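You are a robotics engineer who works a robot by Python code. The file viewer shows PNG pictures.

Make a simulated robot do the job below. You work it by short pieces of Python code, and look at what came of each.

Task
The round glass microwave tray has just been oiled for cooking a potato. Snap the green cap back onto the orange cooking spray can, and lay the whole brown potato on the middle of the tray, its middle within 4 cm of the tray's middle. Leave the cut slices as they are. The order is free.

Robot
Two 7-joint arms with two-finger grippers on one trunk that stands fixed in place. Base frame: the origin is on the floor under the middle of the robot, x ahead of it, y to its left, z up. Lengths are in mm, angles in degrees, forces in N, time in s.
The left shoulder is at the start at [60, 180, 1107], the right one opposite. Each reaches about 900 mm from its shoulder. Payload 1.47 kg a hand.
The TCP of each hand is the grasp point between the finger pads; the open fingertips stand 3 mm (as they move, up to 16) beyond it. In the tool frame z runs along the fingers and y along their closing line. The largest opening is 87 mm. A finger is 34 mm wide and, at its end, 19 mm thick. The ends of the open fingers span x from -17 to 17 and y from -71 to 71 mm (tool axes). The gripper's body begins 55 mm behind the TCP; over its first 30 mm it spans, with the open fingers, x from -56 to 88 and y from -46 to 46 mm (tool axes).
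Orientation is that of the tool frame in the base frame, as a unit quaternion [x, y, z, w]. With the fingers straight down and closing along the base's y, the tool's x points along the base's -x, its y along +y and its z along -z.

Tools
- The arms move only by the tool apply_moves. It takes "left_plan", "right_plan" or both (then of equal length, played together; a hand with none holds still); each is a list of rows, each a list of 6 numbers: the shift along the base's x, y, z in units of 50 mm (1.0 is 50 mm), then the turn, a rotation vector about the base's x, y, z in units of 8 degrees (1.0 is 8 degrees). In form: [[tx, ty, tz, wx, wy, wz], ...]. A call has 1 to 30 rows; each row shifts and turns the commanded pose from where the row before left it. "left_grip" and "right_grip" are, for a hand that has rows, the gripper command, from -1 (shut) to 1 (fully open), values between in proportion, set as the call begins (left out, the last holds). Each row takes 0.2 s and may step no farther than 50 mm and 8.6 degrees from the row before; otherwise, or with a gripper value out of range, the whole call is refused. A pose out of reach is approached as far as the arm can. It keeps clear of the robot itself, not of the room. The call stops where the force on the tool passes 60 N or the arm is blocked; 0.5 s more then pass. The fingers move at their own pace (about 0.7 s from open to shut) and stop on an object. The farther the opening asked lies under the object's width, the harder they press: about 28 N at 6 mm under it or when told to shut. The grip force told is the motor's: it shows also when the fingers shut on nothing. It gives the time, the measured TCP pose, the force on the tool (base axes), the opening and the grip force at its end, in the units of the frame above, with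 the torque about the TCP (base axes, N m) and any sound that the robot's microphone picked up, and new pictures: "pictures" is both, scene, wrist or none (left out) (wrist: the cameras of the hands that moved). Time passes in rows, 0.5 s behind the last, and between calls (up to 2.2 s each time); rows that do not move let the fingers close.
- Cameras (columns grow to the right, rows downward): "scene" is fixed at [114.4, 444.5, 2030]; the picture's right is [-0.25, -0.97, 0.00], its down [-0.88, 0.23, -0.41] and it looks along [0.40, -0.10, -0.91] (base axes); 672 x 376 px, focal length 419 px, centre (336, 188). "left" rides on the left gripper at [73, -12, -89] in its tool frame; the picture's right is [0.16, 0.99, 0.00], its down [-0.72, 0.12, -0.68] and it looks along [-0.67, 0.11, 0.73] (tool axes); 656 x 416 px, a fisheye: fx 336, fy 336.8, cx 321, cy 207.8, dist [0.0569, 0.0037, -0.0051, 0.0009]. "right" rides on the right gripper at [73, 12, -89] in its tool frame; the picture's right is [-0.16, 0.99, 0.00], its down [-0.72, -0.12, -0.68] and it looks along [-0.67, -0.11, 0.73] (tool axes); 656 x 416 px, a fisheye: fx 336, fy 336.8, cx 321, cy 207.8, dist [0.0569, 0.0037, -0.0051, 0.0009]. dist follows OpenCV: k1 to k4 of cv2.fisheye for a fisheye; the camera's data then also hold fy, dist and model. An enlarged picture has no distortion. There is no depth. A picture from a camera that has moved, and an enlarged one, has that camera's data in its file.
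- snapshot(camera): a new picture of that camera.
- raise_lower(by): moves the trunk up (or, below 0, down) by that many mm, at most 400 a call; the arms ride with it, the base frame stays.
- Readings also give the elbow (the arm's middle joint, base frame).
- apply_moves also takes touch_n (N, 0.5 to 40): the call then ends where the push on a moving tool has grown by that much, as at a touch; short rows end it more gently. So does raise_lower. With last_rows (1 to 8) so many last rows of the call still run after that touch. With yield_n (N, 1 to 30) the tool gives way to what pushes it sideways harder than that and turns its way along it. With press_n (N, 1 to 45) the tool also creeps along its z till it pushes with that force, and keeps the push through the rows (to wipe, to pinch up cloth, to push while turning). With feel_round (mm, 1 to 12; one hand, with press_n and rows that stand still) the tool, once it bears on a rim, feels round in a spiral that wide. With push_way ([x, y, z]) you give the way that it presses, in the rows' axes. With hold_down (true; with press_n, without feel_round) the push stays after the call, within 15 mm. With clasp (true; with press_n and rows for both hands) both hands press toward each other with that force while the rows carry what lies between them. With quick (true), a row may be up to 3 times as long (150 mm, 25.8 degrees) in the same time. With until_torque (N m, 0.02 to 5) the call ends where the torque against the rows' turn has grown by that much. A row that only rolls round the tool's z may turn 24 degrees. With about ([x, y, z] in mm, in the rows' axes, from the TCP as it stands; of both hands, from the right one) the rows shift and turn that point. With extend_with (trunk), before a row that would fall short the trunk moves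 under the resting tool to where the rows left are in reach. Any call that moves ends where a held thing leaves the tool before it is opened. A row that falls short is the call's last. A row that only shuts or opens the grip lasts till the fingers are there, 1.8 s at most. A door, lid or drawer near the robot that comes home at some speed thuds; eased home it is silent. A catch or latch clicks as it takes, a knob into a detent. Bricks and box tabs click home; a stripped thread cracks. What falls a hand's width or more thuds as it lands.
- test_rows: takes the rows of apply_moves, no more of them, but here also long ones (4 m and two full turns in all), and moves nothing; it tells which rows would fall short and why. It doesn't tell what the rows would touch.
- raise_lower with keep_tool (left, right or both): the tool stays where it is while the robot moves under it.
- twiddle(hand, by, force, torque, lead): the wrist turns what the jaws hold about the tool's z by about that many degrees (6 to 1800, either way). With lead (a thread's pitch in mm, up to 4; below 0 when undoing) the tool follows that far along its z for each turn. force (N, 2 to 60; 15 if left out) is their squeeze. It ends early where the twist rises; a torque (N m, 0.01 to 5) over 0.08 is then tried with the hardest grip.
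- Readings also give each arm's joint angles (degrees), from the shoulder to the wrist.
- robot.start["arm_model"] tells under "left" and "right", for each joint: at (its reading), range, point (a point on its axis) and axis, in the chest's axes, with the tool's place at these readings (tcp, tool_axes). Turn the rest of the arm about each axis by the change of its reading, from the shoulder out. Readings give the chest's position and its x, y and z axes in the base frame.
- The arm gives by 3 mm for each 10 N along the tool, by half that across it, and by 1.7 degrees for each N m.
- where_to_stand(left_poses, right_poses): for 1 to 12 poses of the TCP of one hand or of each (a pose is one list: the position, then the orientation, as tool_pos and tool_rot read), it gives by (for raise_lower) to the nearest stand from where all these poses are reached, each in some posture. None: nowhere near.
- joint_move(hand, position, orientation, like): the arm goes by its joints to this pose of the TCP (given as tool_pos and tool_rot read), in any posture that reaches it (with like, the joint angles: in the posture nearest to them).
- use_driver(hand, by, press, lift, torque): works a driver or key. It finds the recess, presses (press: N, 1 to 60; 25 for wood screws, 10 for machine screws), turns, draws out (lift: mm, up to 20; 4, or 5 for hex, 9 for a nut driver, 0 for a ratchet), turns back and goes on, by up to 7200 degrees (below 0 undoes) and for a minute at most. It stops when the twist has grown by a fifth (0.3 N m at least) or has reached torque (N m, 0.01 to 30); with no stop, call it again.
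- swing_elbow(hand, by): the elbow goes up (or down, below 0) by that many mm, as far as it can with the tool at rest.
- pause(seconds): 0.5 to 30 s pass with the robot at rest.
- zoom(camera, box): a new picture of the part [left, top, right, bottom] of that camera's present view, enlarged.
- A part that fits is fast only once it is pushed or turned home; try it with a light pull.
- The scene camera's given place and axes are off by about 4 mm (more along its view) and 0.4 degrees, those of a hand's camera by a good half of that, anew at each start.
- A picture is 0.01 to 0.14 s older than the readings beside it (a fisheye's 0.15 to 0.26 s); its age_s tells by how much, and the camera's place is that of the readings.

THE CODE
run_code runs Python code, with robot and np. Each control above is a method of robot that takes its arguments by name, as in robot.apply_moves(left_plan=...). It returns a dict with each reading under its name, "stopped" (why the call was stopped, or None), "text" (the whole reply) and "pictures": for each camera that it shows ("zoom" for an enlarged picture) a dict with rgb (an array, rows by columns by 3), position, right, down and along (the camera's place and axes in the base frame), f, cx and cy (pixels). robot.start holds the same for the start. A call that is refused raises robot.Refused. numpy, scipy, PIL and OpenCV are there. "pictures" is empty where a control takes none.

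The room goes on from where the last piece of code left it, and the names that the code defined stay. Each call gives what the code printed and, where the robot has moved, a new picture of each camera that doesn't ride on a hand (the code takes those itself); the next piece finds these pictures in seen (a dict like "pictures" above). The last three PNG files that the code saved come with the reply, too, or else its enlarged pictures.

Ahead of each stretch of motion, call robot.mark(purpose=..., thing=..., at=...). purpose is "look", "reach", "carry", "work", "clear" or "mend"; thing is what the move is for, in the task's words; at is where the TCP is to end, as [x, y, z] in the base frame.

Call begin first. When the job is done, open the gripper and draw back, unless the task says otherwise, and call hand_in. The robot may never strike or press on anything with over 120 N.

Request:
begin()

```text
The code runs in /workdir/runs/start0.
time: 0.0
left_tool_pos: [440.3, 469.4, 1217.7]
left_tool_rot: [0.0, 1.0, 0.0, 0.0]
left_force: [0.4, -0.3, 0.1]
left_torque: [0.01, 0.0, 0.0]
left_gripper_width: 86.7
left_finger_force: 0.0
left_joint angles: [21.2, 6.5, -3.1, 85.2, -18.1, 80.2, -22.4]
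left_elbow: [133.0, 331.8, 1434.5]
right_tool_pos: [461.9, 56.0, 1206.3]
right_tool_rot: [0.0, 1.0, 0.0, 0.0]
right_force: [-0.3, 0.7, 1.0]
right_torque: [0.0, -0.01, -0.02]
right_gripper_width: 86.9
right_finger_force: 0.1
right_joint angles: [-36.6, 26.6, 2.8, 89.9, -17.1, 77.1, 45.0]
right_elbow: [217.9, -174.2, 1438.1]
trunk travel left (down, up): [-106.0, 124.0]
chest position: [30.8, 0.5, 1106.9]
chest axes: [[1.0, 0.0, 0.0], [0.0, 1.0, 0.0], [0.0, 0.0, 1.0]]
at 0 s; pictures: scene
```

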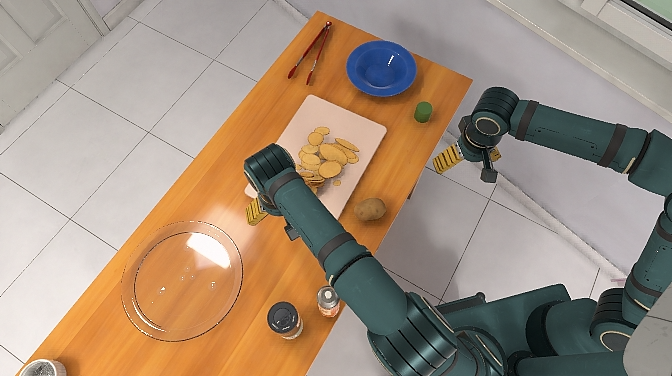

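```python
from PIL import Image
import json
print(robot.start.keys())
print(robot.start['arm_model'])
s=robot.start['pictures']['scene']
print({k:v for k,v in s.items() if k!='rgb'})
def save(p,name):
    Image.fromarray(p['rgb']).save(name)
z1=robot.zoom(camera='scene',box=[250,270,370,350])['pictures']['zoom']
z2=robot.zoom(camera='scene',box=[380,80,470,140])['pictures']['zoom']
z3=robot.zoom(camera='scene',box=[100,0,500,376])['pictures']['zoom']
save(z1,'z1.png');save(z2,'z2.png');save(z3,'z3.png')
print({k:v for k,v in z1.items() if k!='rgb'}, z1['rgb'].shape)
```

```text
dict_keys(['stopped', 'text', 'time', 'left_tool_pos', 'left_tool_rot', 'left_force', 'left_torque', 'left_gripper_width', 'left_finger_force', 'left_joint angles', 'left_elbow', 'right_tool_pos', 'right_tool_rot', 'right_force', 'right_torque', 'right_gripper_width', 'right_finger_force', 'right_joint angles', 'right_elbow', 'trunk travel left (down, up)', 'chest position', 'chest axes', 'pictures', 'arm_model'])
{'left': {'at': [21.17, 6.54, -3.08, 85.24, -18.15, 80.22, -22.36], 'range': [[-129.0, 129.0], [-84.0, 118.0], [-147.0, 147.0], [2.0, 147.0], [-164.0, 164.0], [-115.0, 115.0], [-172.0, 172.0]], 'point': [[30.0, 122.9, -155.6], [30.0, 179.7, 0.0], [41.6, 221.1, 100.4], [102.7, 330.7, 325.3], [201.8, 384.1, 342.2], [410.1, 469.8, 303.4], [410.1, 469.8, 233.4]], 'axis': [[0.0, 0.3429, 0.9394], [-0.3611, 0.876, -0.3198], [-0.1063, -0.3793, -0.9192], [-0.4104, 0.8587, -0.3069], [-0.9114, -0.3748, 0.1698], [-0.3804, 0.9248, 0.0], [0.0, 0.0, 1.0]], 'slides': [False, False, False, False, False, False, False], 'tcp': [410.1, 469.8, 111.0], 'tool_axes': [[-1.0, 0.0, 0.0], [0.0, 1.0, 0.0], [0.0, 0.0, -1.0]]}, 'right': {'at': [-36.6, 26.58, 2.75, 89.92, -17.08, 77.13, 45.03], 'range': [[-129.0, 129.0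], [-84.0, 118.0], [-147.0, 147.0], [2.0, 147.0], [-164.0, 164.0], [-115.0, 115.0], [-172.0, 172.0]], 'point': [[30.0, -122.9, -155.6], [30.0, -179.7, 0.0], [69.2, -185.8, 101.7], [186.6, -174.2, 330.7], [274.1, -102.2, 341.7], [431.5, 55.4, 290.9], [431.5, 55.4, 220.9]], 'axis': [[0.0, 0.3429, -0.9394], [-0.5963, 0.7541, 0.2753], [0.3592, -0.0561, 0.9316], [-0.6301, 0.7218, 0.2864], [0.689, 0.6897, -0.2226], [-0.7075, 0.7068, 0.0], [0.0, 0.0001, -1.0]], 'slides': [False, False, False, False, False, False, False], 'tcp': [431.5, 55.4, 98.5], 'tool_axes': [[-1.0, 0.0, 0.0], [0.0, 1.0, 0.0001], [0.0, 0.0001, -1.0]]}}
{'position': array([ 114.4,  444.5, 2030. ]), 'right': array([-0.25  , -0.9682,  0.    ]), 'down': array([-0.8839,  0.2282, -0.4082]), 'along': array([ 0.3952, -0.102 , -0.9129]), 'f': 419.0, 'cx': 336.0, 'cy': 188.0, 'age_s': 0.11}
{'position': array([ 114.4,  444.5, 2030. ]), 'right': array([-0.25  , -0.9682,  0.    ]), 'down': array([-0.8839,  0.2282, -0.4082]), 'along': array([ 0.3952, -0.102 , -0.9129]), 'f': 1969.4, 'cx': 458.2, 'cy': -385.4, 'age_s': 0.11} (376, 672, 3)
at 0 s; pictures: z1.png, z2.png, z3.png
```

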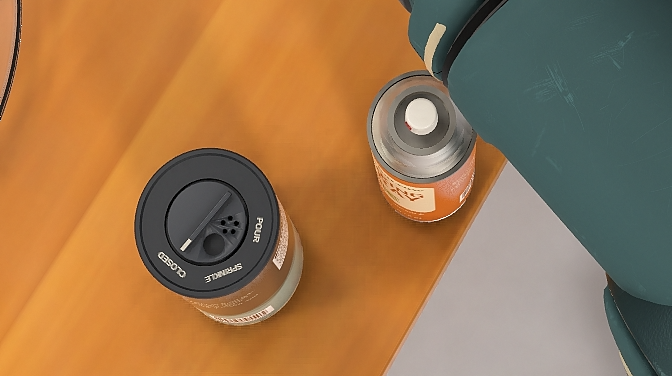

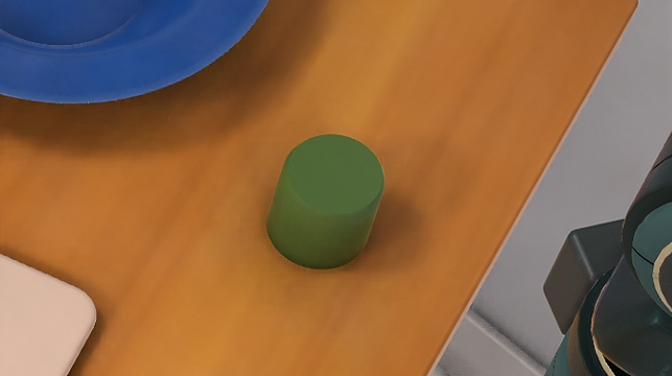

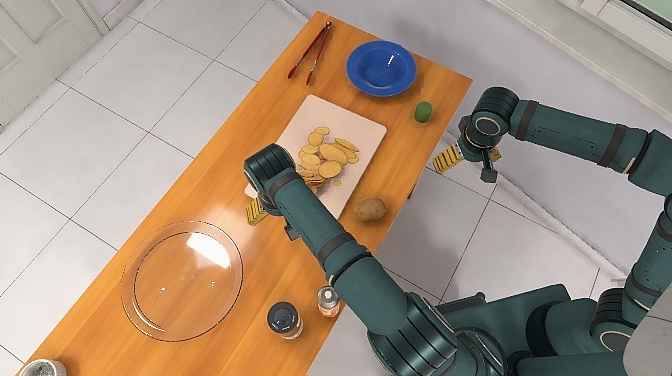

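```python
L0=robot.snapshot(camera='left')['pictures']['left']
R0=robot.snapshot(camera='right')['pictures']['right']
save(L0,'l.png');save(R0,'r.png')
for p in (L0,R0): print({k:v for k,v in p.items() if k!='rgb'})
```

```text
{'position': array([ 367.3,  457.6, 1306.1]), 'right': array([-1.577e-01,  9.874e-01,  1.000e-04]), 'down': array([0.7239, 0.1156, 0.6801]), 'along': array([ 0.6716,  0.1074, -0.7331]), 'f': 336.0, 'cx': 321.0, 'cy': 207.8, 'fy': 336.8, 'dist': array([ 0.0569,  0.0037, -0.0051,  0.0009]), 'model': 'fisheye', 'age_s': 0.176}
{'position': array([ 386.9,   65.1, 1296.3]), 'right': array([1.569e-01, 9.876e-01, 8.000e-04]), 'down': array([ 0.7242, -0.1156,  0.6798]), 'along': array([ 0.6715, -0.1062, -0.7333]), 'f': 336.0, 'cx': 321.0, 'cy': 207.8, 'fy': 336.8, 'dist': array([ 0.0569,  0.0037, -0.0051,  0.0009]), 'model': 'fisheye', 'age_s': 0.227}
at 0 s; pictures: l.png, r.png
```

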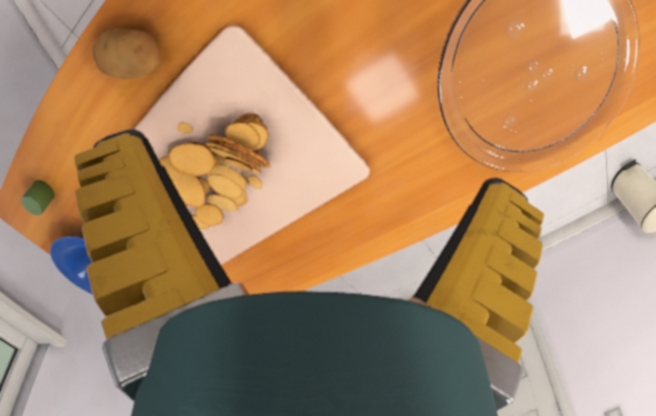

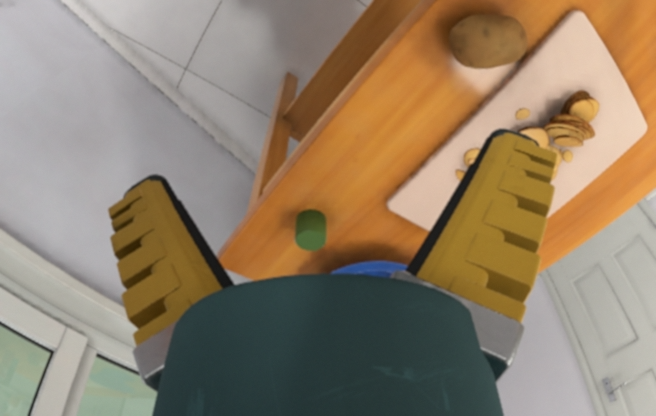

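```python
import cv2
from scipy.spatial.transform import Rotation as Rot
def ray(p,u,v):
    if p.get('model')=='fisheye':
        K=np.array([[p['f'],0,p['cx']],[0,p['fy'],p['cy']],[0,0,1]])
        x,y=cv2.fisheye.undistortPoints(np.array([[[u,v]]],float),K,np.array(p['dist'],float))[0,0]
    else:
        x=(u-p['cx'])/p['f'];y=(v-p['cy'])/p.get('fy',p['f'])
    d=x*np.array(p['right'])+y*np.array(p['down'])+np.array(p['along'])
    return np.array(p['position'],float),d/np.linalg.norm(d)
def onz(p,u,v,z):
    o,d=ray(p,u,v);return o+d*(z-o[2])/d[2]
def tri(obs):
    A=np.zeros((3,3));b=np.zeros(3);rs=[]
    for p,u,v in obs:
        o,d=ray(p,u,v);M=np.eye(3)-np.outer(d,d);A+=M;b+=M@o;rs.append((o,M))
    x=np.linalg.solve(A,b)
    return x,[round(float(np.linalg.norm(M@(x-o))),1) for o,M in rs]
def proj(p,X):
    X=np.atleast_2d(X)-np.array(p['position'])
    c=np.stack([X@p['right'],X@p['down'],X@p['along']],1)
    if p.get('model')=='fisheye':
        r=np.hypot(c[:,0],c[:,1]);th=np.arctan2(r,c[:,2]);k=p['dist']
        td=th*(1+k[0]*th**2+k[1]*th**4+k[2]*th**6+k[3]*th**8)
        return np.stack([p['cx']+p['f']*td*c[:,0]/r,p['cy']+p['fy']*td*c[:,1]/r],1)
    return np.stack([p['cx']+p['f']*c[:,0]/c[:,2],p['cy']+p.get('fy',p['f'])*c[:,1]/c[:,2]],1)
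S0=s
print('board corner', tri([(S0,387,128),(R0,386,205)]))
print('table corner', tri([(S0,473,80),(R0,218,262)]))
print('potato', tri([(S0,371,209),(R0,488,41),(L0,126,53)]))
print('cap', tri([(S0,423,112),(R0,310,229),(L0,37,197)]))
print('slice', tri([(S0,337,183),(R0,522,114),(L0,185,128)]))
print('boardcorner2', tri([(R0,580,9),(L0,235,25)]))
Rc=robot.zoom(camera='right',box=[260,195,360,260])['pictures']['zoom']
Rp=robot.zoom(camera='right',box=[420,0,560,90])['pictures']['zoom']
Lp=robot.zoom(camera='left',box=[60,10,200,100])['pictures']['zoom']
save(Rc,'z1.png');save(Rp,'z2.png');save(Lp,'z3.png')
for p in (Rc,Rp,Lp): print({k:v for k,v in p.items() if k!='rgb'})
```

```text
board corner (array([763.16769978, 111.47158033, 898.98395888]), [1.7, 1.7])
table corner (array([ 883.85627938, -231.25129341,  881.57976988]), [2.7, 2.7])
potato (array([501.9581498 , 240.44005477, 926.25768964]), [2.9, 1.3, 1.7])
cap (array([774.18499499, -12.60652759, 924.36538758]), [5.0, 2.9, 2.9])
slice (array([609.97875073, 309.70571429, 913.51889206]), [4.0, 1.5, 3.0])
boardcorner2 (array([463.02470129, 373.76263224, 912.11342813]), [0.6, 0.6])
{'position': array([ 386.9,   65.1, 1296.3]), 'right': array([1.569e-01, 9.876e-01, 8.000e-04]), 'down': array([ 0.7242, -0.1156,  0.6798]), 'along': array([ 0.6715, -0.1062, -0.7333]), 'f': 2175.3, 'cx': 401.2, 'cy': 198.6, 'age_s': 0.227}
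{'position': array([ 386.9,   65.1, 1296.3]), 'right': array([1.569e-01, 9.876e-01, 8.000e-04]), 'down': array([ 0.7242, -0.1156,  0.6798]), 'along': array([ 0.6715, -0.1062, -0.7333]), 'f': 1026.1, 'cx': -321.1, 'cy': 941.9, 'age_s': 0.227}
{'position': array([ 367.3,  457.6, 1306.1]), 'right': array([-1.577e-01,  9.874e-01,  1.000e-04]), 'down': array([0.7239, 0.1156, 0.6801]), 'along': array([ 0.6716,  0.1074, -0.7331]), 'f': 964.1, 'cx': 1027.1, 'cy': 881.1, 'age_s': 0.176}
at 0 s; pictures: z1.png, z2.png, z3.png
```

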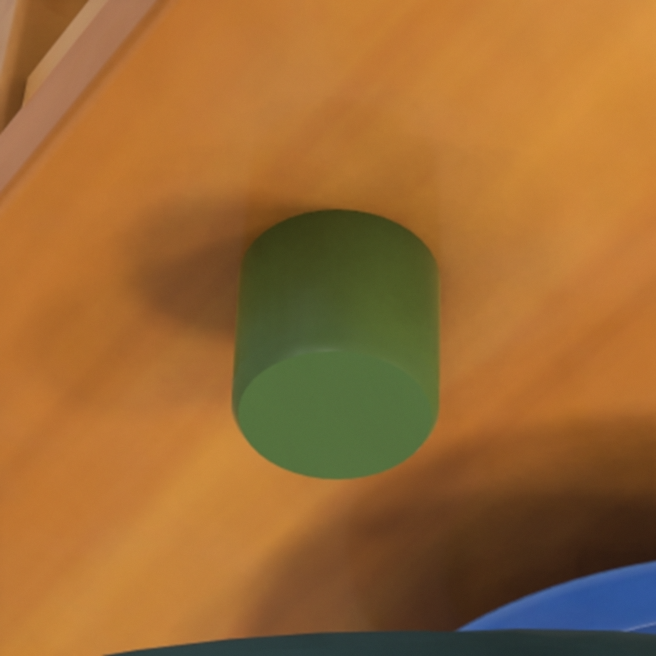

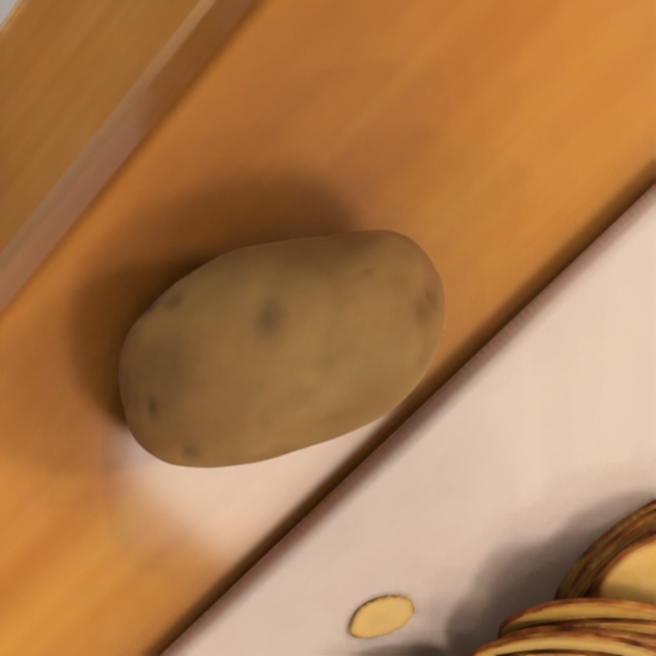

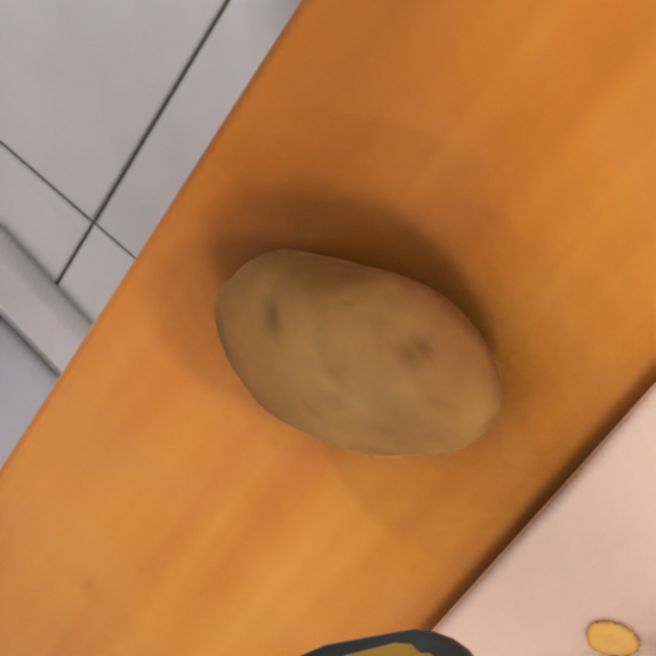

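```python
print('cap top',tri([(Rc,337,414),(z2,333,174)]))
print('cap bot',tri([(Rc,339,277),(z2,316,228)]))
for z in (890,900,910):
    print(z,'cap bot', onz(Rc,339,277,z), onz(z2,316,228,z))
for z in (945,955,965):
    print(z,'cap top', onz(Rc,337,414,z), onz(z2,333,174,z), np.linalg.norm(onz(Rc,235,414,z)-onz(Rc,439,414,z)), np.linalg.norm(onz(z2,283,174,z)-onz(z2,384,174,z)))
print('can bot',onz(z1,426,174,900))
for z in (1000,1020,1040,1060,1080,1100):
    print(z,'can rim',onz(z1,421,126,z),np.linalg.norm(onz(z1,367,126,z)-onz(z1,476,126,z)),'nozzle',onz(z1,421,115,z))
print('shaker bot',onz(z1,238,258,900))
for z in (1000,1020,1040,1060):print(z,onz(z1,207,223,z),np.linalg.norm(onz(z1,134,223,z)-onz(z1,280,223,z)))
Sc=robot.zoom(camera='scene',box=[290,278,370,323])['pictures']['zoom']
St=robot.zoom(camera='scene',box=[70,210,300,350])['pictures']['zoom']
Sp=robot.zoom(camera='scene',box=[320,180,420,236])['pictures']['zoom']
save(Sc,'z1.png');save(St,'z2.png');save(Sp,'z3.png')
```

```text
cap top (array([783.50191124, -13.60269151, 938.53029008]), [0.2, 0.2])
cap bot (array([783.60388912, -14.14317157, 890.48281576]), [0.1, 0.1])
890 cap bot [784.19629835 -14.34930178 890.        ] [783.79441905 -14.21126302 890.        ]
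900 cap bot [774.41790066 -12.39386733 900.        ] [777.92253818 -10.18748001 900.        ]
910 cap bot [764.63950296 -10.43843288 910.        ] [772.05065731  -6.163697   910.        ]
945 cap top [776.47904189 -12.32946068 945.        ] [779.42860992 -10.71788324 945.        ] 49.46382298810322 49.99228036289972
955 cap top [765.38940221 -10.12537697 955.        ] [773.29931397  -6.52232672 955.        ] 48.055800699799676 49.531522018541196
965 cap top [754.29976253  -7.92129326 965.        ] [767.17001803  -2.32677019 965.        ] 46.64777841149612 49.070763674182594
can bot [277.19174304 421.05039531 900.        ]
1000 can rim [ 286.65386453  419.77926586 1000.        ] 55.947358164726644 nozzle [ 292.04215059  418.43244572 1000.        ]
1020 can rim [ 283.30912929  420.25928011 1020.        ] 54.86100169550863 nozzle [ 288.59278844  418.93861182 1020.        ]
1040 can rim [ 279.96439406  420.73929437 1040.        ] 53.77464522629063 nozzle [ 285.14342629  419.44477792 1040.        ]
1060 can rim [ 276.61965883  421.21930862 1060.        ] 52.68828875707266 nozzle [ 281.69406415  419.95094402 1060.        ]
1080 can rim [ 273.27492359  421.69932288 1080.        ] 51.601932287854666 nozzle [ 278.244702    420.45711013 1080.        ]
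1100 can rim [ 269.93018836  422.17933713 1100.        ] 50.51557581863665 nozzle [ 274.79533985  420.96327623 1100.        ]
shaker bot [259.53986175 531.77550308 900.        ]
1000 [ 267.09290613  535.69525369 1000.        ] 73.48855774572077
1020 [ 264.12799533  533.92447206 1020.        ] 72.06159545939607
1040 [ 261.16308453  532.15369044 1040.        ] 70.63463317307136
1060 [ 258.19817373  530.38290881 1060.        ] 69.20767088674666
at 0 s; pictures: z1.png, z2.png, z3.png
```

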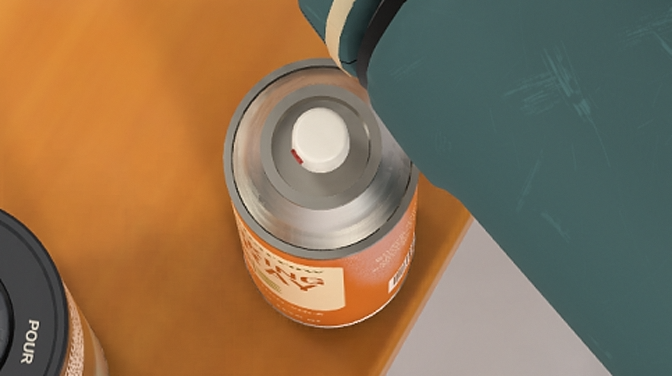

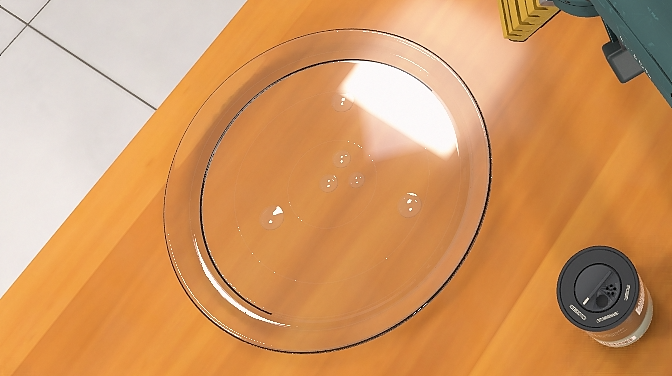

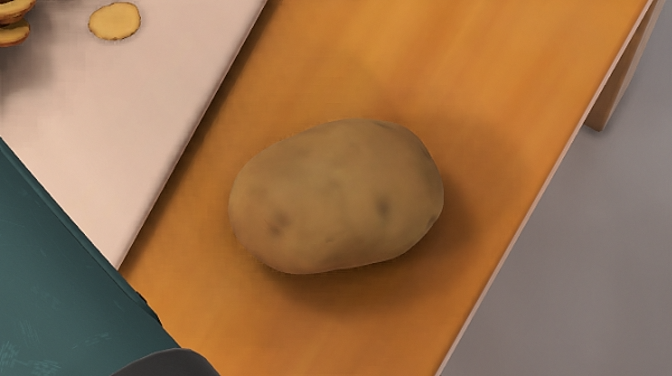

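```python
Lt=robot.zoom(camera='left',box=[430,0,650,180])['pictures']['zoom']
save(Lt,'z1.png')
print('slice',tri([(Sp,115,21),(Rp,381,616),(Lp,613,638)]),tri([(Rp,381,616),(Lp,613,638)]),tri([(Sp,115,21),(Rp,381,616)]),tri([(Sp,115,21),(Lp,613,638)]))
print('eye1',tri([(Sp,383,207),(Rp,269,317),(Lp,271,314)]),tri([(Rp,269,317),(Lp,271,314)]))
print('eye2',tri([(Sp,278,224),(Rp,427,301),(Lp,415,350)]),tri([(Rp,427,301),(Lp,415,350)]))
print('potato c',tri([(Sp,336,196),(Rp,282,349),(Lp,358,352)]),tri([(Rp,282,349),(Lp,358,352)]))
Lb=robot.zoom(camera='left',box=[0,165,80,225])['pictures']['zoom']
save(Lb,'z2.png')
```

```text
slice (array([609.42305075, 310.19334671, 914.23942559]), [3.5, 1.4, 2.6]) (array([607.32201411, 308.39067777, 915.731493  ]), [0.2, 0.2]) (array([612.40176507, 312.55530975, 909.34091538]), [1.4, 1.4]) (array([604.69582481, 312.80102618, 924.60339017]), [2.6, 2.6])
eye1 (array([485.07807898, 228.16477221, 948.74160155]), [4.0, 1.8, 2.5]) (array([483.80230226, 226.12420068, 949.22825376]), [0.1, 0.1])
eye2 (array([488.25836502, 272.295241  , 949.61237737]), [3.9, 1.9, 2.4]) (array([486.87059465, 270.28994471, 950.23196597]), [0.2, 0.2])
potato c (array([499.81432003, 242.34693434, 931.00788151]), [4.6, 1.6, 3.2]) (array([498.03348259, 240.33682546, 931.45442629]), [0.7, 0.7])
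at 0 s; pictures: z1.png, z2.png
```

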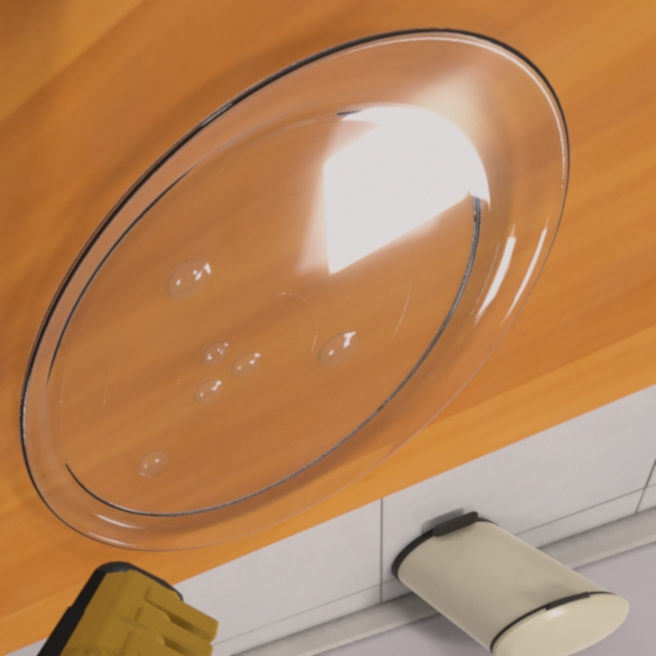

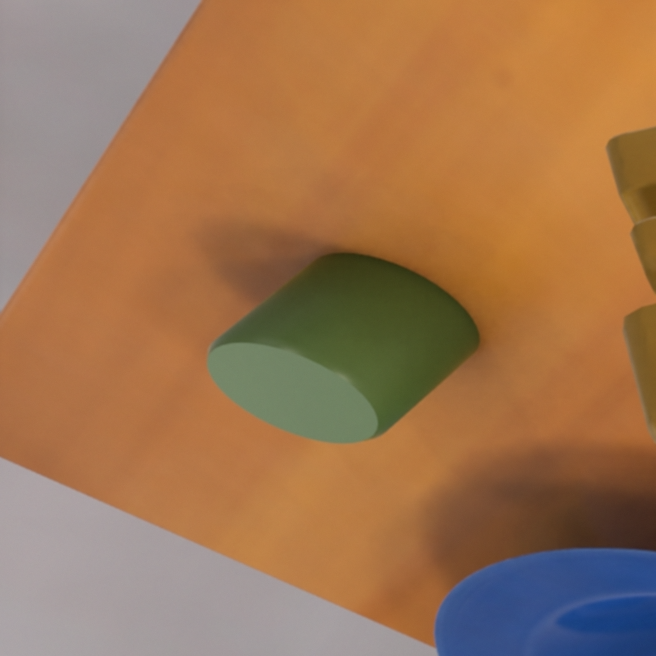

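```python
from scipy.optimize import least_squares
feat={
'slice':[('s',Sp,115,21),('r',Rp,381,616),('l',Lp,613,638)],
'eye1':[('s',Sp,383,207),('r',Rp,269,317),('l',Lp,271,314)],
'eye2':[('s',Sp,278,224),('r',Rp,427,301),('l',Lp,415,350)],
'pot':[('s',Sp,336,196),('r',Rp,282,349),('l',Lp,358,352)],
'captop':[('s',z2,333,174),('r',Rc,337,414),('l',Lb,292,393)],
'b1':[('s',St,410,204),('l',Lt,190,279)],
'b2':[('s',St,273,217),('l',Lt,339,349)],
'b3':[('s',St,344,100),('l',Lt,152,465)],
'c1':[('s',St,357,179),('l',Lt,217,353)],
'c2':[('s',St,329,183),('l',Lt,247,364)],
'c3':[('s',St,343,160),('l',Lt,208,392)],
}
for k,v in feat.items(): print(k,tri([o[1:] for o in v]),tri([o[1:] for o in v if o[0]!='s']) if len(v)==3 else '')
def corr(p,c):
    # c: rot(3,deg), trans(3,mm) in camera axes
    q=dict(p);M=np.stack([p['right'],p['down'],p['along']],1)
    M2=M@Rot.from_rotvec(np.radians(c[:3])).as_matrix()
    q['right'],q['down'],q['along']=M2[:,0],M2[:,1],M2[:,2]
    q['position']=np.array(p['position'])+M@c[3:]
    return q
def bundle(feat):
    names=list(feat)
    x0=np.concatenate([np.zeros(18)]+[tri([o[1:4] for o in feat[k]])[0] for k in names])
    idx={'s':0,'l':6,'r':12}
    def res(x):
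        r=list(x[0:3]/0.3)+list(x[3:6]/np.array([3,3,6]))+list(x[6:9]/0.18)+list(x[9:12]/1.7)+list(x[12:15]/0.18)+list(x[15:18]/1.7)
        for i,k in enumerate(names):
            X=x[18+3*i:21+3*i]
            for c,p,u,v in feat[k]:
                q=corr(p,x[idx[c]:idx[c]+6]);o,d=ray(q,u,v)
                e=(X-o)-d*((X-o)@d)
                r+=list(e/0.7)
        return np.array(r)
    sol=least_squares(res,x0)
    cov=np.linalg.inv(sol.jac.T@sol.jac);sd=np.sqrt(np.diag(cov))
    print('cost',sol.cost, sol.x[:18].round(2))
    for i,k in enumerate(names): print(k,sol.x[18+3*i:21+3*i].round(1),sd[18+3*i:21+3*i].round(1))
    return {c:sol.x[i:i+6] for c,i in idx.items()},{k:sol.x[18+3*i:21+3*i] for i,k in enumerate(names)}
C,P=bundle(feat)
```

```text
slice (array([609.42305075, 310.19334671, 914.23942559]), [3.5, 1.4, 2.6]) (array([607.32201411, 308.39067777, 915.731493  ]), [0.2, 0.2])
eye1 (array([485.07807898, 228.16477221, 948.74160155]), [4.0, 1.8, 2.5]) (array([483.80230226, 226.12420068, 949.22825376]), [0.1, 0.1])
eye2 (array([488.25836502, 272.295241  , 949.61237737]), [3.9, 1.9, 2.4]) (array([486.87059465, 270.28994471, 950.23196597]), [0.2, 0.2])
pot (array([499.81432003, 242.34693434, 931.00788151]), [4.6, 1.6, 3.2]) (array([498.03348259, 240.33682546, 931.45442629]), [0.7, 0.7])
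captop (array([773.74953238, -10.80085785, 949.73919622]), [3.4, 1.9, 2.1]) (array([771.01891003, -11.14330807, 950.81825163]), [0.7, 0.7])
b1 (array([402.40321401, 705.59629006, 910.23699218]), [3.4, 3.4]) 
b2 (array([424.54804937, 839.20186224, 907.49110855]), [2.8, 2.8]) 
b3 (array([528.51122692, 760.1288528 , 904.47686032]), [1.6, 1.6]) 
c1 (array([441.14717025, 754.80910052, 907.27863605]), [3.1, 3.1]) 
c2 (array([444.78843564, 782.9869004 , 905.27378631]), [3.0, 3.0]) 
c3 (array([466.34097161, 767.71741989, 904.38972911]), [1.5, 1.5]) 
cost 7.013165700716768 [-0.09  0.15 -0.1   1.85  0.66  1.44  0.02  0.05  0.02  0.52  0.11  0.9
 -0.02 -0.03  0.01 -0.13  0.31 -0.77]
slice [608.  309.1 914.7] [2.2 1.7 3.1]
eye1 [484.4 227.  947.9] [1.7 1.6 2.7]
eye2 [487.4 271.2 949.1] [1.7 1.6 2.7]
pot [499.  241.2 930.3] [1.7 1.6 2.9]
captop [773.7 -12.4 948.4] [3.5 2.5 3.5]
b1 [399.5 700.2 917.3] [2.  3.4 5.4]
b2 [421.3 832.1 914.2] [2.1 4.3 4.9]
b3 [521.8 751.5 916.4] [2.6 3.9 5.4]
c1 [437.3 748.  915.8] [2.1 3.8 5.3]
c2 [441.  775.9 913.4] [2.2 4.  5.2]
c3 [461.8 760.2 913.9] [2.3 3.9 5.3]
at 0 s; pictures: none, as the robot has not moved
```

```python
R0q=Rot.from_quat([0,1,0,0])
def ori(yaw,tilt): return Rot.from_euler('z',yaw,degrees=True)*Rot.from_euler('y',-tilt,degrees=True)*R0q
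state=dict(robot.start)
def cur(h): return np.array(state[h+'_tool_pos'],float),Rot.from_quat(state[h+'_tool_rot'])
def rows_from(poses,start):
    p0,r0=start;out=[]
    for p,r in poses:
        p=np.array(p,float)
        out.append([float(v) for v in list((p-p0)/50)+list(np.degrees((r*r0.inv()).as_rotvec())/8)])
        p0,r0=p,r
    return out
Lh=cur('left');Rh=cur('right')
capg=([774,-12,927],ori(13,20))
Lw=[Lh,Lh,([499,241,1010],ori(90,22)),([499,241,925],ori(90,22)),([490,300,1010],ori(85,22)),([448,762,1000],ori(60,22)),([448,762,935],ori(60,22)),([430,740,1050],ori(60,22)),([150,760,1200],ori(75,10))]
Rw=[([774,-12,1010],ori(13,20)),capg]+[capg]*7
Lw+= [Lw[-1]]*4
Rw+=[([760,-10,1030],ori(13,20)),([500,230,1180],ori(40,20)),([277,418,1170],ori(60,20)),([277,418,1080],ori(60,20))]
t=robot.test_rows(left_plan=rows_from(Lw,Lh),right_plan=rows_from(Rw,Rh))
print(t)
```

```text
{'stopped': None, 'text': 'every row is in reach', 'every row is in reach': '', 'pictures': {}}
at 0 s; pictures: scene
```

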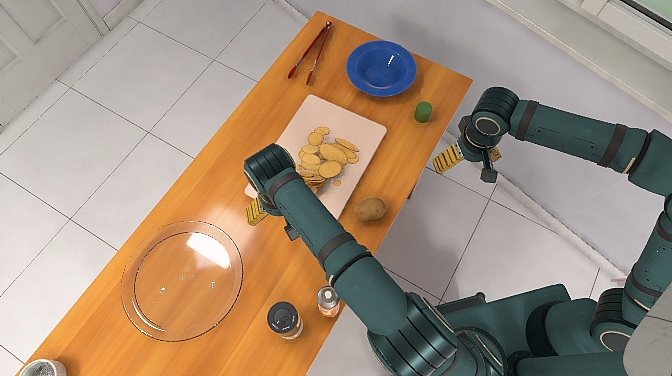

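```python
Sx=corr(S0,C['s'])
for z in (930,950):
    pts=np.array([onz(Sx,u,v,z) for u,v in [(346,68),(417,68),(381,40),(381,97),(405,88)]]);print(pts.round())
print('board',[onz(Sx,u,v,912).round() for u,v in [(386,126),(387,131),(338,220),(310,95)]])
print('edge',[onz(Sx,u,v,900).round() for u,v in [(473,80),(409,196),(347,303),(306,375)]])
Scx=corr(Sc,C['s'])
print('can bot',onz(Scx,327,246,900),'rim',[onz(Scx,321,159,z).round(1) for z in (1030,1050,1070)])
AM=robot.start['arm_model']
def fk(h,q,chest=None):
    m=AM[h];ch=np.array(state['chest position'] if chest is None else chest)
    Rm=np.eye(3);t=np.zeros(3);pts=[]
    for i in range(7):
        p=np.array(m['point'][i]);a=np.array(m['axis'][i]);a=a/np.linalg.norm(a)
        pts.append(Rm@p+t+ch)
        Ri=Rot.from_rotvec(a*np.radians(q[i]-m['at'][i])).as_matrix()
        t=t+Rm@(p-Ri@p);Rm=Rm@Ri
    return np.array(pts),Rm@np.array(m['tcp'])+t+ch,Rm@np.array(m['tool_axes']).T
def ik(h,p,r,q0):
    q=np.array(q0,float)
    def err(q):
        _,t,Rm=fk(h,q);return np.concatenate([np.array(p)-t,200*(r*Rot.from_matrix(Rm).inv()).as_rotvec()])
    for it in range(200):
        e=err(q)
        if np.linalg.norm(e)<0.05:break
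        J=np.stack([(e-err(q+0.01*np.eye(7)[i]))/0.01 for i in range(7)],1)
        dq=np.linalg.pinv(J)@e;q+=dq*min(1,3/np.abs(dq).max())
    return q
q=state['left_joint angles']
for p,r in Lw[1:9]:
    q=ik('left',p,r,q);pts,_,_=fk('left',q);print(p,q.round(),'elbow',pts[3].round(),pts[4].round(),'wrist',pts[5].round())
q=state['right_joint angles']
for p,r in Rw[:2]+Rw[-4:]:
    q=ik('right',p,r,q);pts,_,_=fk('right',q);print(p,q.round(),'elbow',pts[3].round(),pts[4].round(),'wrist',pts[5].round())
```

```text
[[ 997.  178.  930.]
 [ 939.  -49.  930.]
 [1083.   31.  930.]
 [ 858.  100.  930.]
 [ 872.   15.  930.]]
[[ 981.  183.  950.]
 [ 924.  -40.  950.]
 [1066.   39.  950.]
 [ 844.  106.  950.]
 [ 858.   23.  950.]]
board [array([761., 111., 912.]), array([743., 114., 912.]), array([497., 335., 912.]), array([934., 315., 912.])]
edge [array([ 868., -227.,  900.]), array([522., 114., 900.]), array([272., 369., 900.]), array([131., 511., 900.])]
can bot [273.04647465 417.31422097 900.        ] rim [array([ 278.1,  416.1, 1030. ]), array([ 274.8,  416.7, 1050. ]), array([ 271.5,  417.2, 1070. ])]
[ 440.3  469.4 1217.7] [ 21.   6.  -3.  86. -18.  80. -22.] elbow [ 133.  331. 1433.] [ 232.  384. 1449.] wrist [ 440.  469. 1410.]
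[499, 241, 1010] [ -8.  27.  -3. 114. -51.  57. 130.] elbow [ 257.  263. 1405.] [ 354.  236. 1351.] wrist [ 499.  169. 1188.]
[499, 241, 925] [ -7.  37.  -7. 115. -58.  47. 139.] elbow [ 306.  250. 1369.] [ 390.  227. 1296.] wrist [ 499.  169. 1103.]
[490, 300, 1010] [ -2.  23.  -5. 116. -55.  52. 121.] elbow [ 235.  288. 1410.] [ 334.  275. 1355.] wrist [ 484.  228. 1188.]
[448, 762, 1000] [ 57.  36.   7.  65. -26.  43.  19.] elbow [ 199.  463. 1293.] [ 269.  552. 1278.] wrist [ 412.  700. 1178.]
[448, 762, 935] [ 57.  41.   5.  66. -27.  36.  20.] elbow [ 210.  475. 1265.] [ 278.  562. 1237.] wrist [ 412.  700. 1113.]
[430, 740, 1050] [ 56.  28.   7.  72. -25.  44.  19.] elbow [ 177.  441. 1335.] [ 248.  529. 1323.] wrist [ 394.  678. 1228.]
[150, 760, 1200] [82. 10.  3. 68. -4. 72. -4.] elbow [  78.  396. 1402.] [  97.  506. 1423.] wrist [ 141.  728. 1389.]
[774, -12, 1010] [-14.  65.   2.  47. -26.  55.  11.] elbow [ 396. -140. 1248.] [ 506. -110. 1252.] wrist [ 710.  -27. 1191.]
[774, -12, 927] [-12.  71.   1.  50. -27.  46.  12.] elbow [ 409. -138. 1213.] [ 518. -108. 1201.] wrist [ 710.  -27. 1108.]
[760, -10, 1030] [-15.  61.   2.  52. -26.  54.  12.] elbow [ 386. -145. 1272.] [ 495. -112. 1275.] wrist [ 696.  -25. 1211.]
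[500, 230, 1180] [-41.  42.  11.  78. -27.  58.  21.] elbow [ 260.  -89. 1400.] [ 3.310e+02 -1.000e+00  1.411e+03] wrist [ 450.  188. 1361.]
[277, 418, 1170] [-63.  54.  18.  69. -28.  61.  27.] elbow [ 193.   28. 1378.] [ 219.  138. 1393.] wrist [ 244.  361. 1351.]
[277, 418, 1080] [-63.  58.  15.  78. -31.  49.  31.] elbow [ 202.   41. 1363.] [ 225.  152. 1352.] wrist [ 244.  361. 1261.]
at 0 s; pictures: none, as the robot has not moved
```

```python
from scipy.spatial.transform import Slerp
from math import comb
def bez(ctrl,t):
    n=len(ctrl)-1;ctrl=np.array(ctrl,float)
    return sum(comb(n,i)*((1-t)**(n-i)*t**i)[:,None]*ctrl[i] for i in range(n+1))
def path(start,ctrl,rend,vmax=40,wmax=7.5,rspan=(0,1),nmin=2):
    p0,r0=start
    tt=np.linspace(0,1,600);pts=bez([p0]+list(ctrl),tt)
    sl=np.concatenate([[0],np.cumsum(np.linalg.norm(np.diff(pts,axis=0),axis=1))])+1e-9*tt;sl/=sl[-1]
    sp=Slerp([0,1],Rot.concatenate([r0,rend]))
    for n in range(nmin,61):
        u=(np.arange(n)+0.5)/n
        v=np.sin(np.pi/2*np.clip(np.minimum(u,1-u)/0.3,0,1));s_=np.cumsum(v)/v.sum()
        poses=[(np.array([np.interp(a,sl,pts[:,k]) for k in range(3)]),sp(float(np.clip((a-rspan[0])/(rspan[1]-rspan[0]),0,1)))) for a in s_]
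        rows=np.array(rows_from(poses,start))
        if np.linalg.norm(rows[:,:3],axis=1).max()*50<=vmax and np.linalg.norm(rows[:,3:],axis=1).max()*8<=wmax: break
    return rows.tolist()
def go(h,rows,grip=None,**kw):
    a={h+'_plan':rows}
    if grip is not None:a[h+'_grip']=grip
    r=robot.apply_moves(**a,**kw)
    state.update({k:v for k,v in r.items() if k!='pictures'})
    print(len(rows),'rows');print(r['text'])
    return r
rc=ori(13,20);zc=rc.apply([0,0,1])
capP=np.array([774,-12,928.])
rows=path(cur('right'),[capP-zc*190,capP-zc*70],rc)
print(robot.test_rows(right_plan=rows)['text'])
robot.mark(purpose='reach',thing='green cap',at=capP.tolist())
r=go('right',rows,1)
R1=robot.snapshot(camera='right')['pictures']['right'];save(R1,'r.png')
print(proj(R1,[[774,-12,949],[774,-12,900]]))
```

```text
every row is in reach
12 rows
time: 2.8
left_tool_pos: [440.4, 469.5, 1217.8]
left_tool_rot: [0.0, 1.0, 0.0, 0.0]
left_force: [-0.1, 0.5, -0.3]
left_torque: [0.0, 0.0, -0.02]
left_gripper_width: 86.7
left_finger_force: 0.1
left_joint angles: [21.2, 6.5, -3.1, 85.2, -18.2, 80.2, -22.4]
left_elbow: [133.0, 331.8, 1434.5]
right_tool_pos: [752.5, -19.1, 992.7]
right_tool_rot: [-0.112, 0.979, 0.02, 0.171]
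right_force: [-0.7, -0.6, -0.2]
right_torque: [0.01, -0.03, -0.02]
right_gripper_width: 86.9
right_finger_force: 0.1
right_joint angles: [-14.3, 61.1, 0.0, 58.2, -25.8, 48.0, 13.2]
right_elbow: [383.4, -151.7, 1269.1]
right joints allow a turn about the tool's z of: [190.0, -200.0]
trunk travel left (down, up): [-106.0, 124.0]
chest position: [30.9, 0.5, 1106.9]
chest axes: [[1.0, 0.0, -0.0001], [0.0, 1.0, 0.0], [0.0001, 0.0, 1.0]]
[[328.63114245 139.87303617]
 [322.72470817  72.90433617]]
at 3 s; pictures: scene, r.png
```

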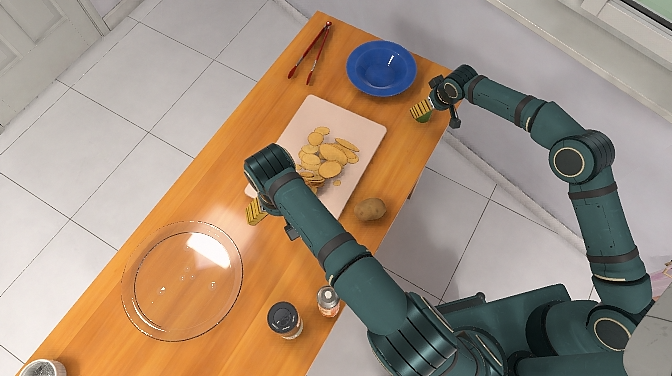

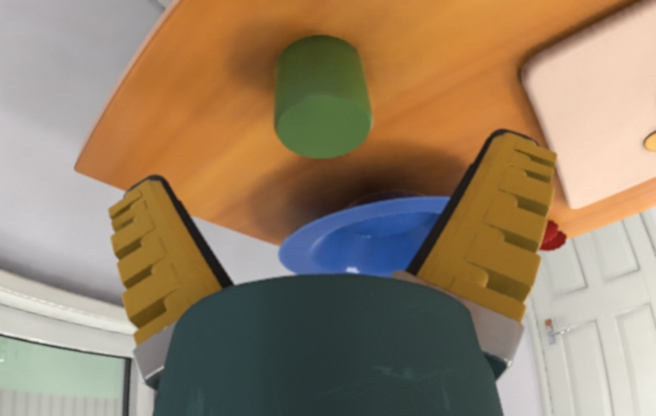

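```python
r=robot.zoom(camera='right',box=[243,17,403,177]);Rc1=r['pictures']['zoom'];save(Rc1,'z1.png')
print(r['text']);print({k:v for k,v in Rc1.items() if k!='rgb'});print({k:v for k,v in R1.items() if k!='rgb'})
def green_contour(p):
    a=cv2.GaussianBlur(p['rgb'].astype(np.float32),(0,0),1.0)
    g=a[...,1]-a[...,0]
    m=((g>-15)&(a[...,1]>a[...,2]+8)).astype(np.uint8)
    m=cv2.morphologyEx(m,cv2.MORPH_OPEN,np.ones((9,9),np.uint8))
    cs,_=cv2.findContours(m,cv2.RETR_EXTERNAL,cv2.CHAIN_APPROX_NONE)
    h,w=m.shape
    cs=[c for c in cs if cv2.pointPolygonTest(c,(w/2,h/2),False)>0]
    return cs[0][:,0,:].astype(float)
from scipy.spatial import ConvexHull
th=np.linspace(0,2*np.pi,120,endpoint=False)
def circ(x,y,z,r): return np.stack([x+r*np.cos(th),y+r*np.sin(th),z+0*th],1)
def hull_d(uv,pts):
    H=ConvexHull(uv).equations;return (pts@H[:,:2].T+H[:,2]).max(1)
views=[corr(Rc1,C['r']),corr(Rc,C['r']),corr(Lb,C['l']),corr(z2,C['s'])]
cons=[green_contour(v) for v in views]
cons=[c[np.linspace(0,len(c)-1,100).astype(int)] for c in cons]
def res(x,use,w):
    X=np.vstack([circ(x[0],x[1],x[2],x[4]),circ(x[0],x[1],x[3],x[5])])
    return np.concatenate([w[i]*hull_d(proj(views[i],X),cons[i])*np.linalg.norm(views[i]['position']-X.mean(0))/views[i]['f'] for i in use])
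for use in ([0,1],[0,2],[0,3],[0,1,2,3]):
    sol=least_squares(res,[774,-12,900,949,25,24],args=(use,[1,.35,.25,.2]));print(use,sol.x.round(1),np.sqrt(np.mean(sol.fun**2)))
```

```text
3.60 times; it has an f, cx and cy of its own
{'position': array([ 650.6,  -30.5, 1050. ]), 'right': array([-0.0758,  0.9957,  0.054 ]), 'down': array([ 0.466 , -0.0125,  0.8847]), 'along': array([ 0.8815,  0.0922, -0.4631]), 'f': 1209.5, 'cx': 319.4, 'cy': 766.6, 'age_s': 0.217}
{'position': array([ 650.6,  -30.5, 1050. ]), 'right': array([-0.0758,  0.9957,  0.054 ]), 'down': array([ 0.466 , -0.0125,  0.8847]), 'along': array([ 0.8815,  0.0922, -0.4631]), 'f': 336.0, 'cx': 321.0, 'cy': 207.8, 'fy': 336.8, 'dist': array([ 0.0569,  0.0037, -0.0051,  0.0009]), 'model': 'fisheye', 'age_s': 0.217}
[0, 1] [776.7 -13.6 896.2 940.6  25.1  24.4] 0.5515008228593142
[0, 2] [774.3 -14.  899.7 943.4  24.9  23.7] 0.7384734860967278
[0, 3] [774.6 -13.9 898.1 942.   24.6  24.1] 0.288441315276686
[0, 1, 2, 3] [774.6 -13.9 899.7 943.4  25.   23.9] 0.6221820572504667
at 3 s; pictures: z1.png
```

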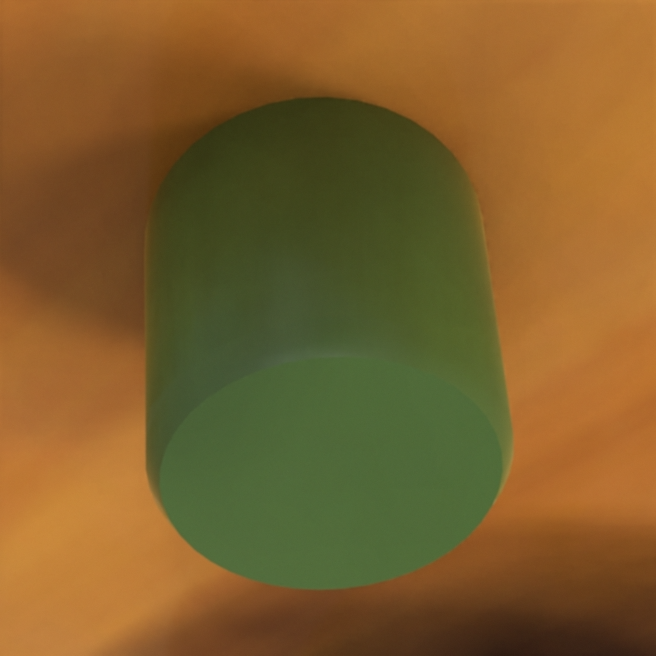

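```python
capP=np.array([775,-14,926.])
p0=(cur('right')[0]+np.array([750.7,-17.4,993.8]))/2
rows=path((p0,rc),[capP],rc,vmax=22)
robot.mark(purpose='reach',thing='green cap',at=capP.tolist())
r=go('right',rows,1)
r=go('right',[[0]*6],-1)
R2=robot.snapshot(camera='right')['pictures']['right'];save(R2,'r.png')
```

```text
5 rows
time: 4.3
left_tool_pos: [440.3, 469.4, 1217.8]
left_tool_rot: [0.0, 1.0, 0.0, 0.0]
left_force: [-0.2, 0.1, 0.5]
left_torque: [-0.02, -0.01, 0.02]
left_gripper_width: 86.7
left_finger_force: 0.0
left_joint angles: [21.2, 6.5, -3.1, 85.2, -18.2, 80.2, -22.4]
left_elbow: [133.0, 331.8, 1434.5]
right_tool_pos: [774.3, -13.2, 926.5]
right_tool_rot: [-0.111, 0.979, 0.02, 0.171]
right_force: [-0.2, 0.1, 0.0]
right_torque: [0.01, -0.03, -0.01]
right_gripper_width: 86.9
right_finger_force: 0.0
right_joint angles: [-12.3, 71.0, 0.0, 48.9, -25.6, 46.5, 11.4]
right_elbow: [408.7, -136.4, 1211.3]
right joints allow a turn about the tool's z of: [180.0, -190.0]
trunk travel left (down, up): [-106.0, 124.0]
chest position: [30.8, 0.5, 1106.9]
chest axes: [[1.0, 0.0, 0.0], [0.0, 1.0, 0.0], [0.0, 0.0, 1.0]]
1 rows
time: 5.7
left_tool_pos: [440.3, 469.5, 1217.7]
left_tool_rot: [0.0, 1.0, 0.0, 0.0]
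left_force: [0.0, 0.0, -0.1]
left_mean force: [0.24, 0.15, 0.08]
left_torque: [0.0, 0.01, 0.03]
left_gripper_width: 86.7
left_finger_force: 0.1
left_joint angles: [21.2, 6.5, -3.1, 85.2, -18.1, 80.2, -22.4]
left_elbow: [133.0, 331.8, 1434.5]
right_tool_pos: [774.4, -13.4, 926.9]
right_tool_rot: [-0.111, 0.979, 0.02, 0.172]
right_force: [0.3, -0.3, -0.3]
right_mean force: [-0.01, 0.04, -0.14]
right_torque: [-0.02, -0.02, 0.01]
right_gripper_width: 52.6
right_finger_force: 24.9
right_joint angles: [-12.3, 70.9, 0.0, 49.0, -25.6, 46.5, 11.4]
right_elbow: [408.7, -136.4, 1211.3]
right joints allow a turn about the tool's z of: [180.0, -190.0]
trunk travel left (down, up): [-106.0, 124.0]
chest position: [30.8, 0.5, 1106.9]
chest axes: [[1.0, 0.0, 0.0], [0.0, 1.0, 0.0], [0.0, 0.0, 1.0]]
at 6 s; pictures: scene, r.png
```

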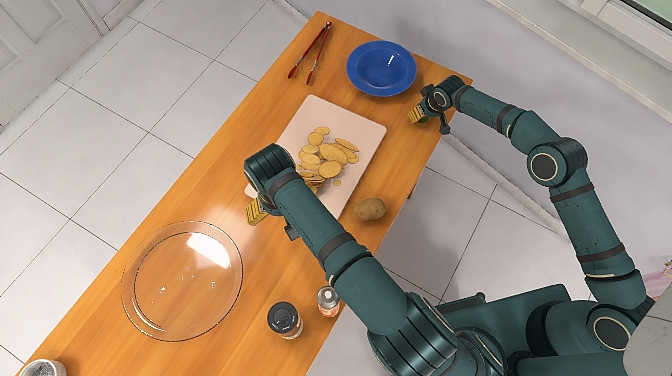

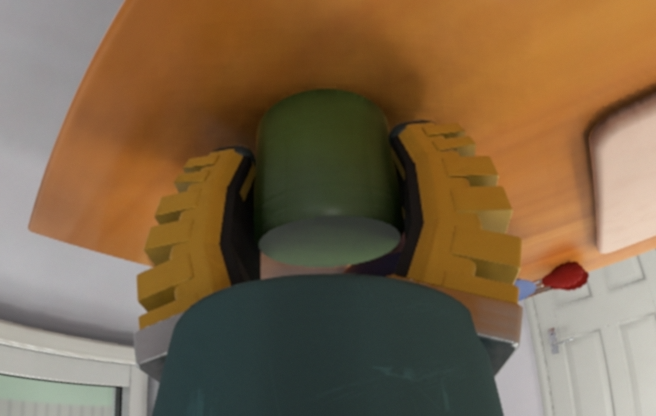

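```python
r=robot.zoom(camera='right',box=[216,68,436,288]);Rc2=r['pictures']['zoom'];save(Rc2,'z1.png')
print({k:v for k,v in Rc2.items() if k!='rgb'})
Sg=robot.zoom(camera='scene',box=[380,80,470,140])['pictures']['zoom'];save(Sg,'z2.png')
```

```text
{'position': array([673.7, -25.6, 985.1]), 'right': array([-0.0783,  0.9954,  0.0551]), 'down': array([ 0.4648, -0.0124,  0.8853]), 'along': array([ 0.882 ,  0.0949, -0.4617]), 'f': 924.1, 'cx': 311.9, 'cy': 420.7, 'age_s': 0.217}
at 6 s; pictures: z1.png, z2.png
```

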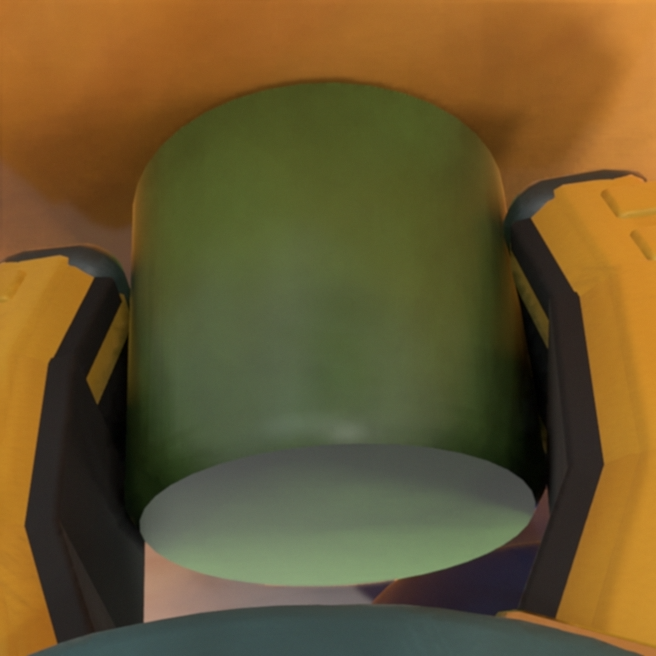

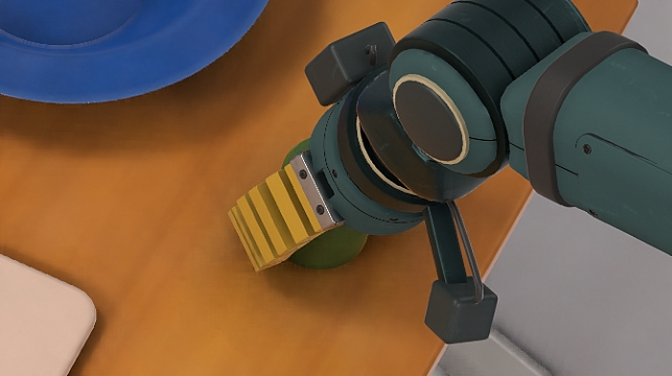

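```python
top2=[(139,527),(170,484),(250,454),(340,443),(430,449),(500,470),(537,507),(500,550),(420,576),(320,586),(230,579),(165,557)]
bot2=[(136,190),(160,146),(220,103),(320,80),(410,97),(470,135),(502,185)]
side2=[(132,230),(130,300),(128,400),(126,495),(507,240),(530,380),(547,470)]
top1=[(160,480),(190,408),(260,366),(335,354),(420,369),(480,412),(503,470),(470,541),(400,579),(325,589),(250,579),(185,538)]
bot1=[(150,205),(180,155),(250,110),(320,97),(390,108),(450,150),(478,200)]
def dcirc(p,pts,c,r,n=(0,0,1)):
    n=np.array(n,float);n/=np.linalg.norm(n);a=np.cross([0,1,0],n);a/=np.linalg.norm(a);b=np.cross(n,a)
    X=np.array(c)+r*(np.cos(th)[:,None]*a+np.sin(th)[:,None]*b)
    return hull_d(proj(p,X),np.array(pts,float))
def fitcap(p,top,bot,Rb,tilt=False):
    def res(x):
        n=np.array([x[5],x[6],1.]) if tilt else np.array([0,0,1.])
        return np.concatenate([dcirc(p,bot,x[:3],Rb,n),dcirc(p,top,x[:3]+x[3]*n,x[4],n),x[5:7]*1e-3])
    o,d=ray(p,*np.mean(top+bot,0));x0=o+d*Rb*2*p['f']/np.ptp(np.array(top)[:,0])-[0,0,23]
    s_=least_squares(res,list(x0)+[46,23,0,0]);return s_.x,np.sqrt(np.mean(s_.fun**2))
for Rb in (25,26,26.5,27):
    for nm,(p,t_,b_) in {'1':(Rc1,top1,bot1),'2':(Rc2,top2,bot2)}.items():
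        x,e=fitcap(p,t_,b_,Rb);x2,e2=fitcap(p,t_,b_,Rb,True);print(Rb,nm,x[:5].round(1),round(e,2),'|',x2[:5].round(1),np.degrees(x2[5:]).round(1),round(e2,2))
```

```text
25 1 [773.3 -13.8 900.6  43.6  22.6] 1.91 | [773.2 -13.7 901.1  43.9  22.2] [-1.2 -0.5] 1.54
25 2 [773.2 -12.6 902.7  44.3  22.4] 2.36 | [773.5 -12.2 902.2  44.6  22.6] [ 0.5 -0.8] 1.66
26 1 [778.2 -13.2 894.6  45.3  23.5] 1.91 | [778.1 -13.  895.2  45.6  23.1] [-1.2 -0.5] 1.54
26 2 [777.2 -12.1 899.5  46.1  23.3] 2.36 | [777.5 -11.7 898.9  46.4  23.6] [ 0.5 -0.8] 1.66
26.5 1 [780.6 -12.8 891.6  46.2  23.9] 1.91 | [780.6 -12.6 892.2  46.5  23.5] [-1.2 -0.5] 1.54
26.5 2 [779.2 -11.9 897.8  47.   23.7] 2.36 | [779.5 -11.4 897.2  47.3  24. ] [ 0.5 -0.8] 1.66
27 1 [783.1 -12.5 888.7  47.   24.4] 1.91 | [783.  -12.3 889.2  47.4  23.9] [-1.2 -0.5] 1.54
27 2 [781.2 -11.6 896.2  47.9  24.2] 2.36 | [781.5 -11.1 895.5  48.2  24.5] [ 0.5 -0.8] 1.66
at 6 s; pictures: none, as the robot has not moved
```

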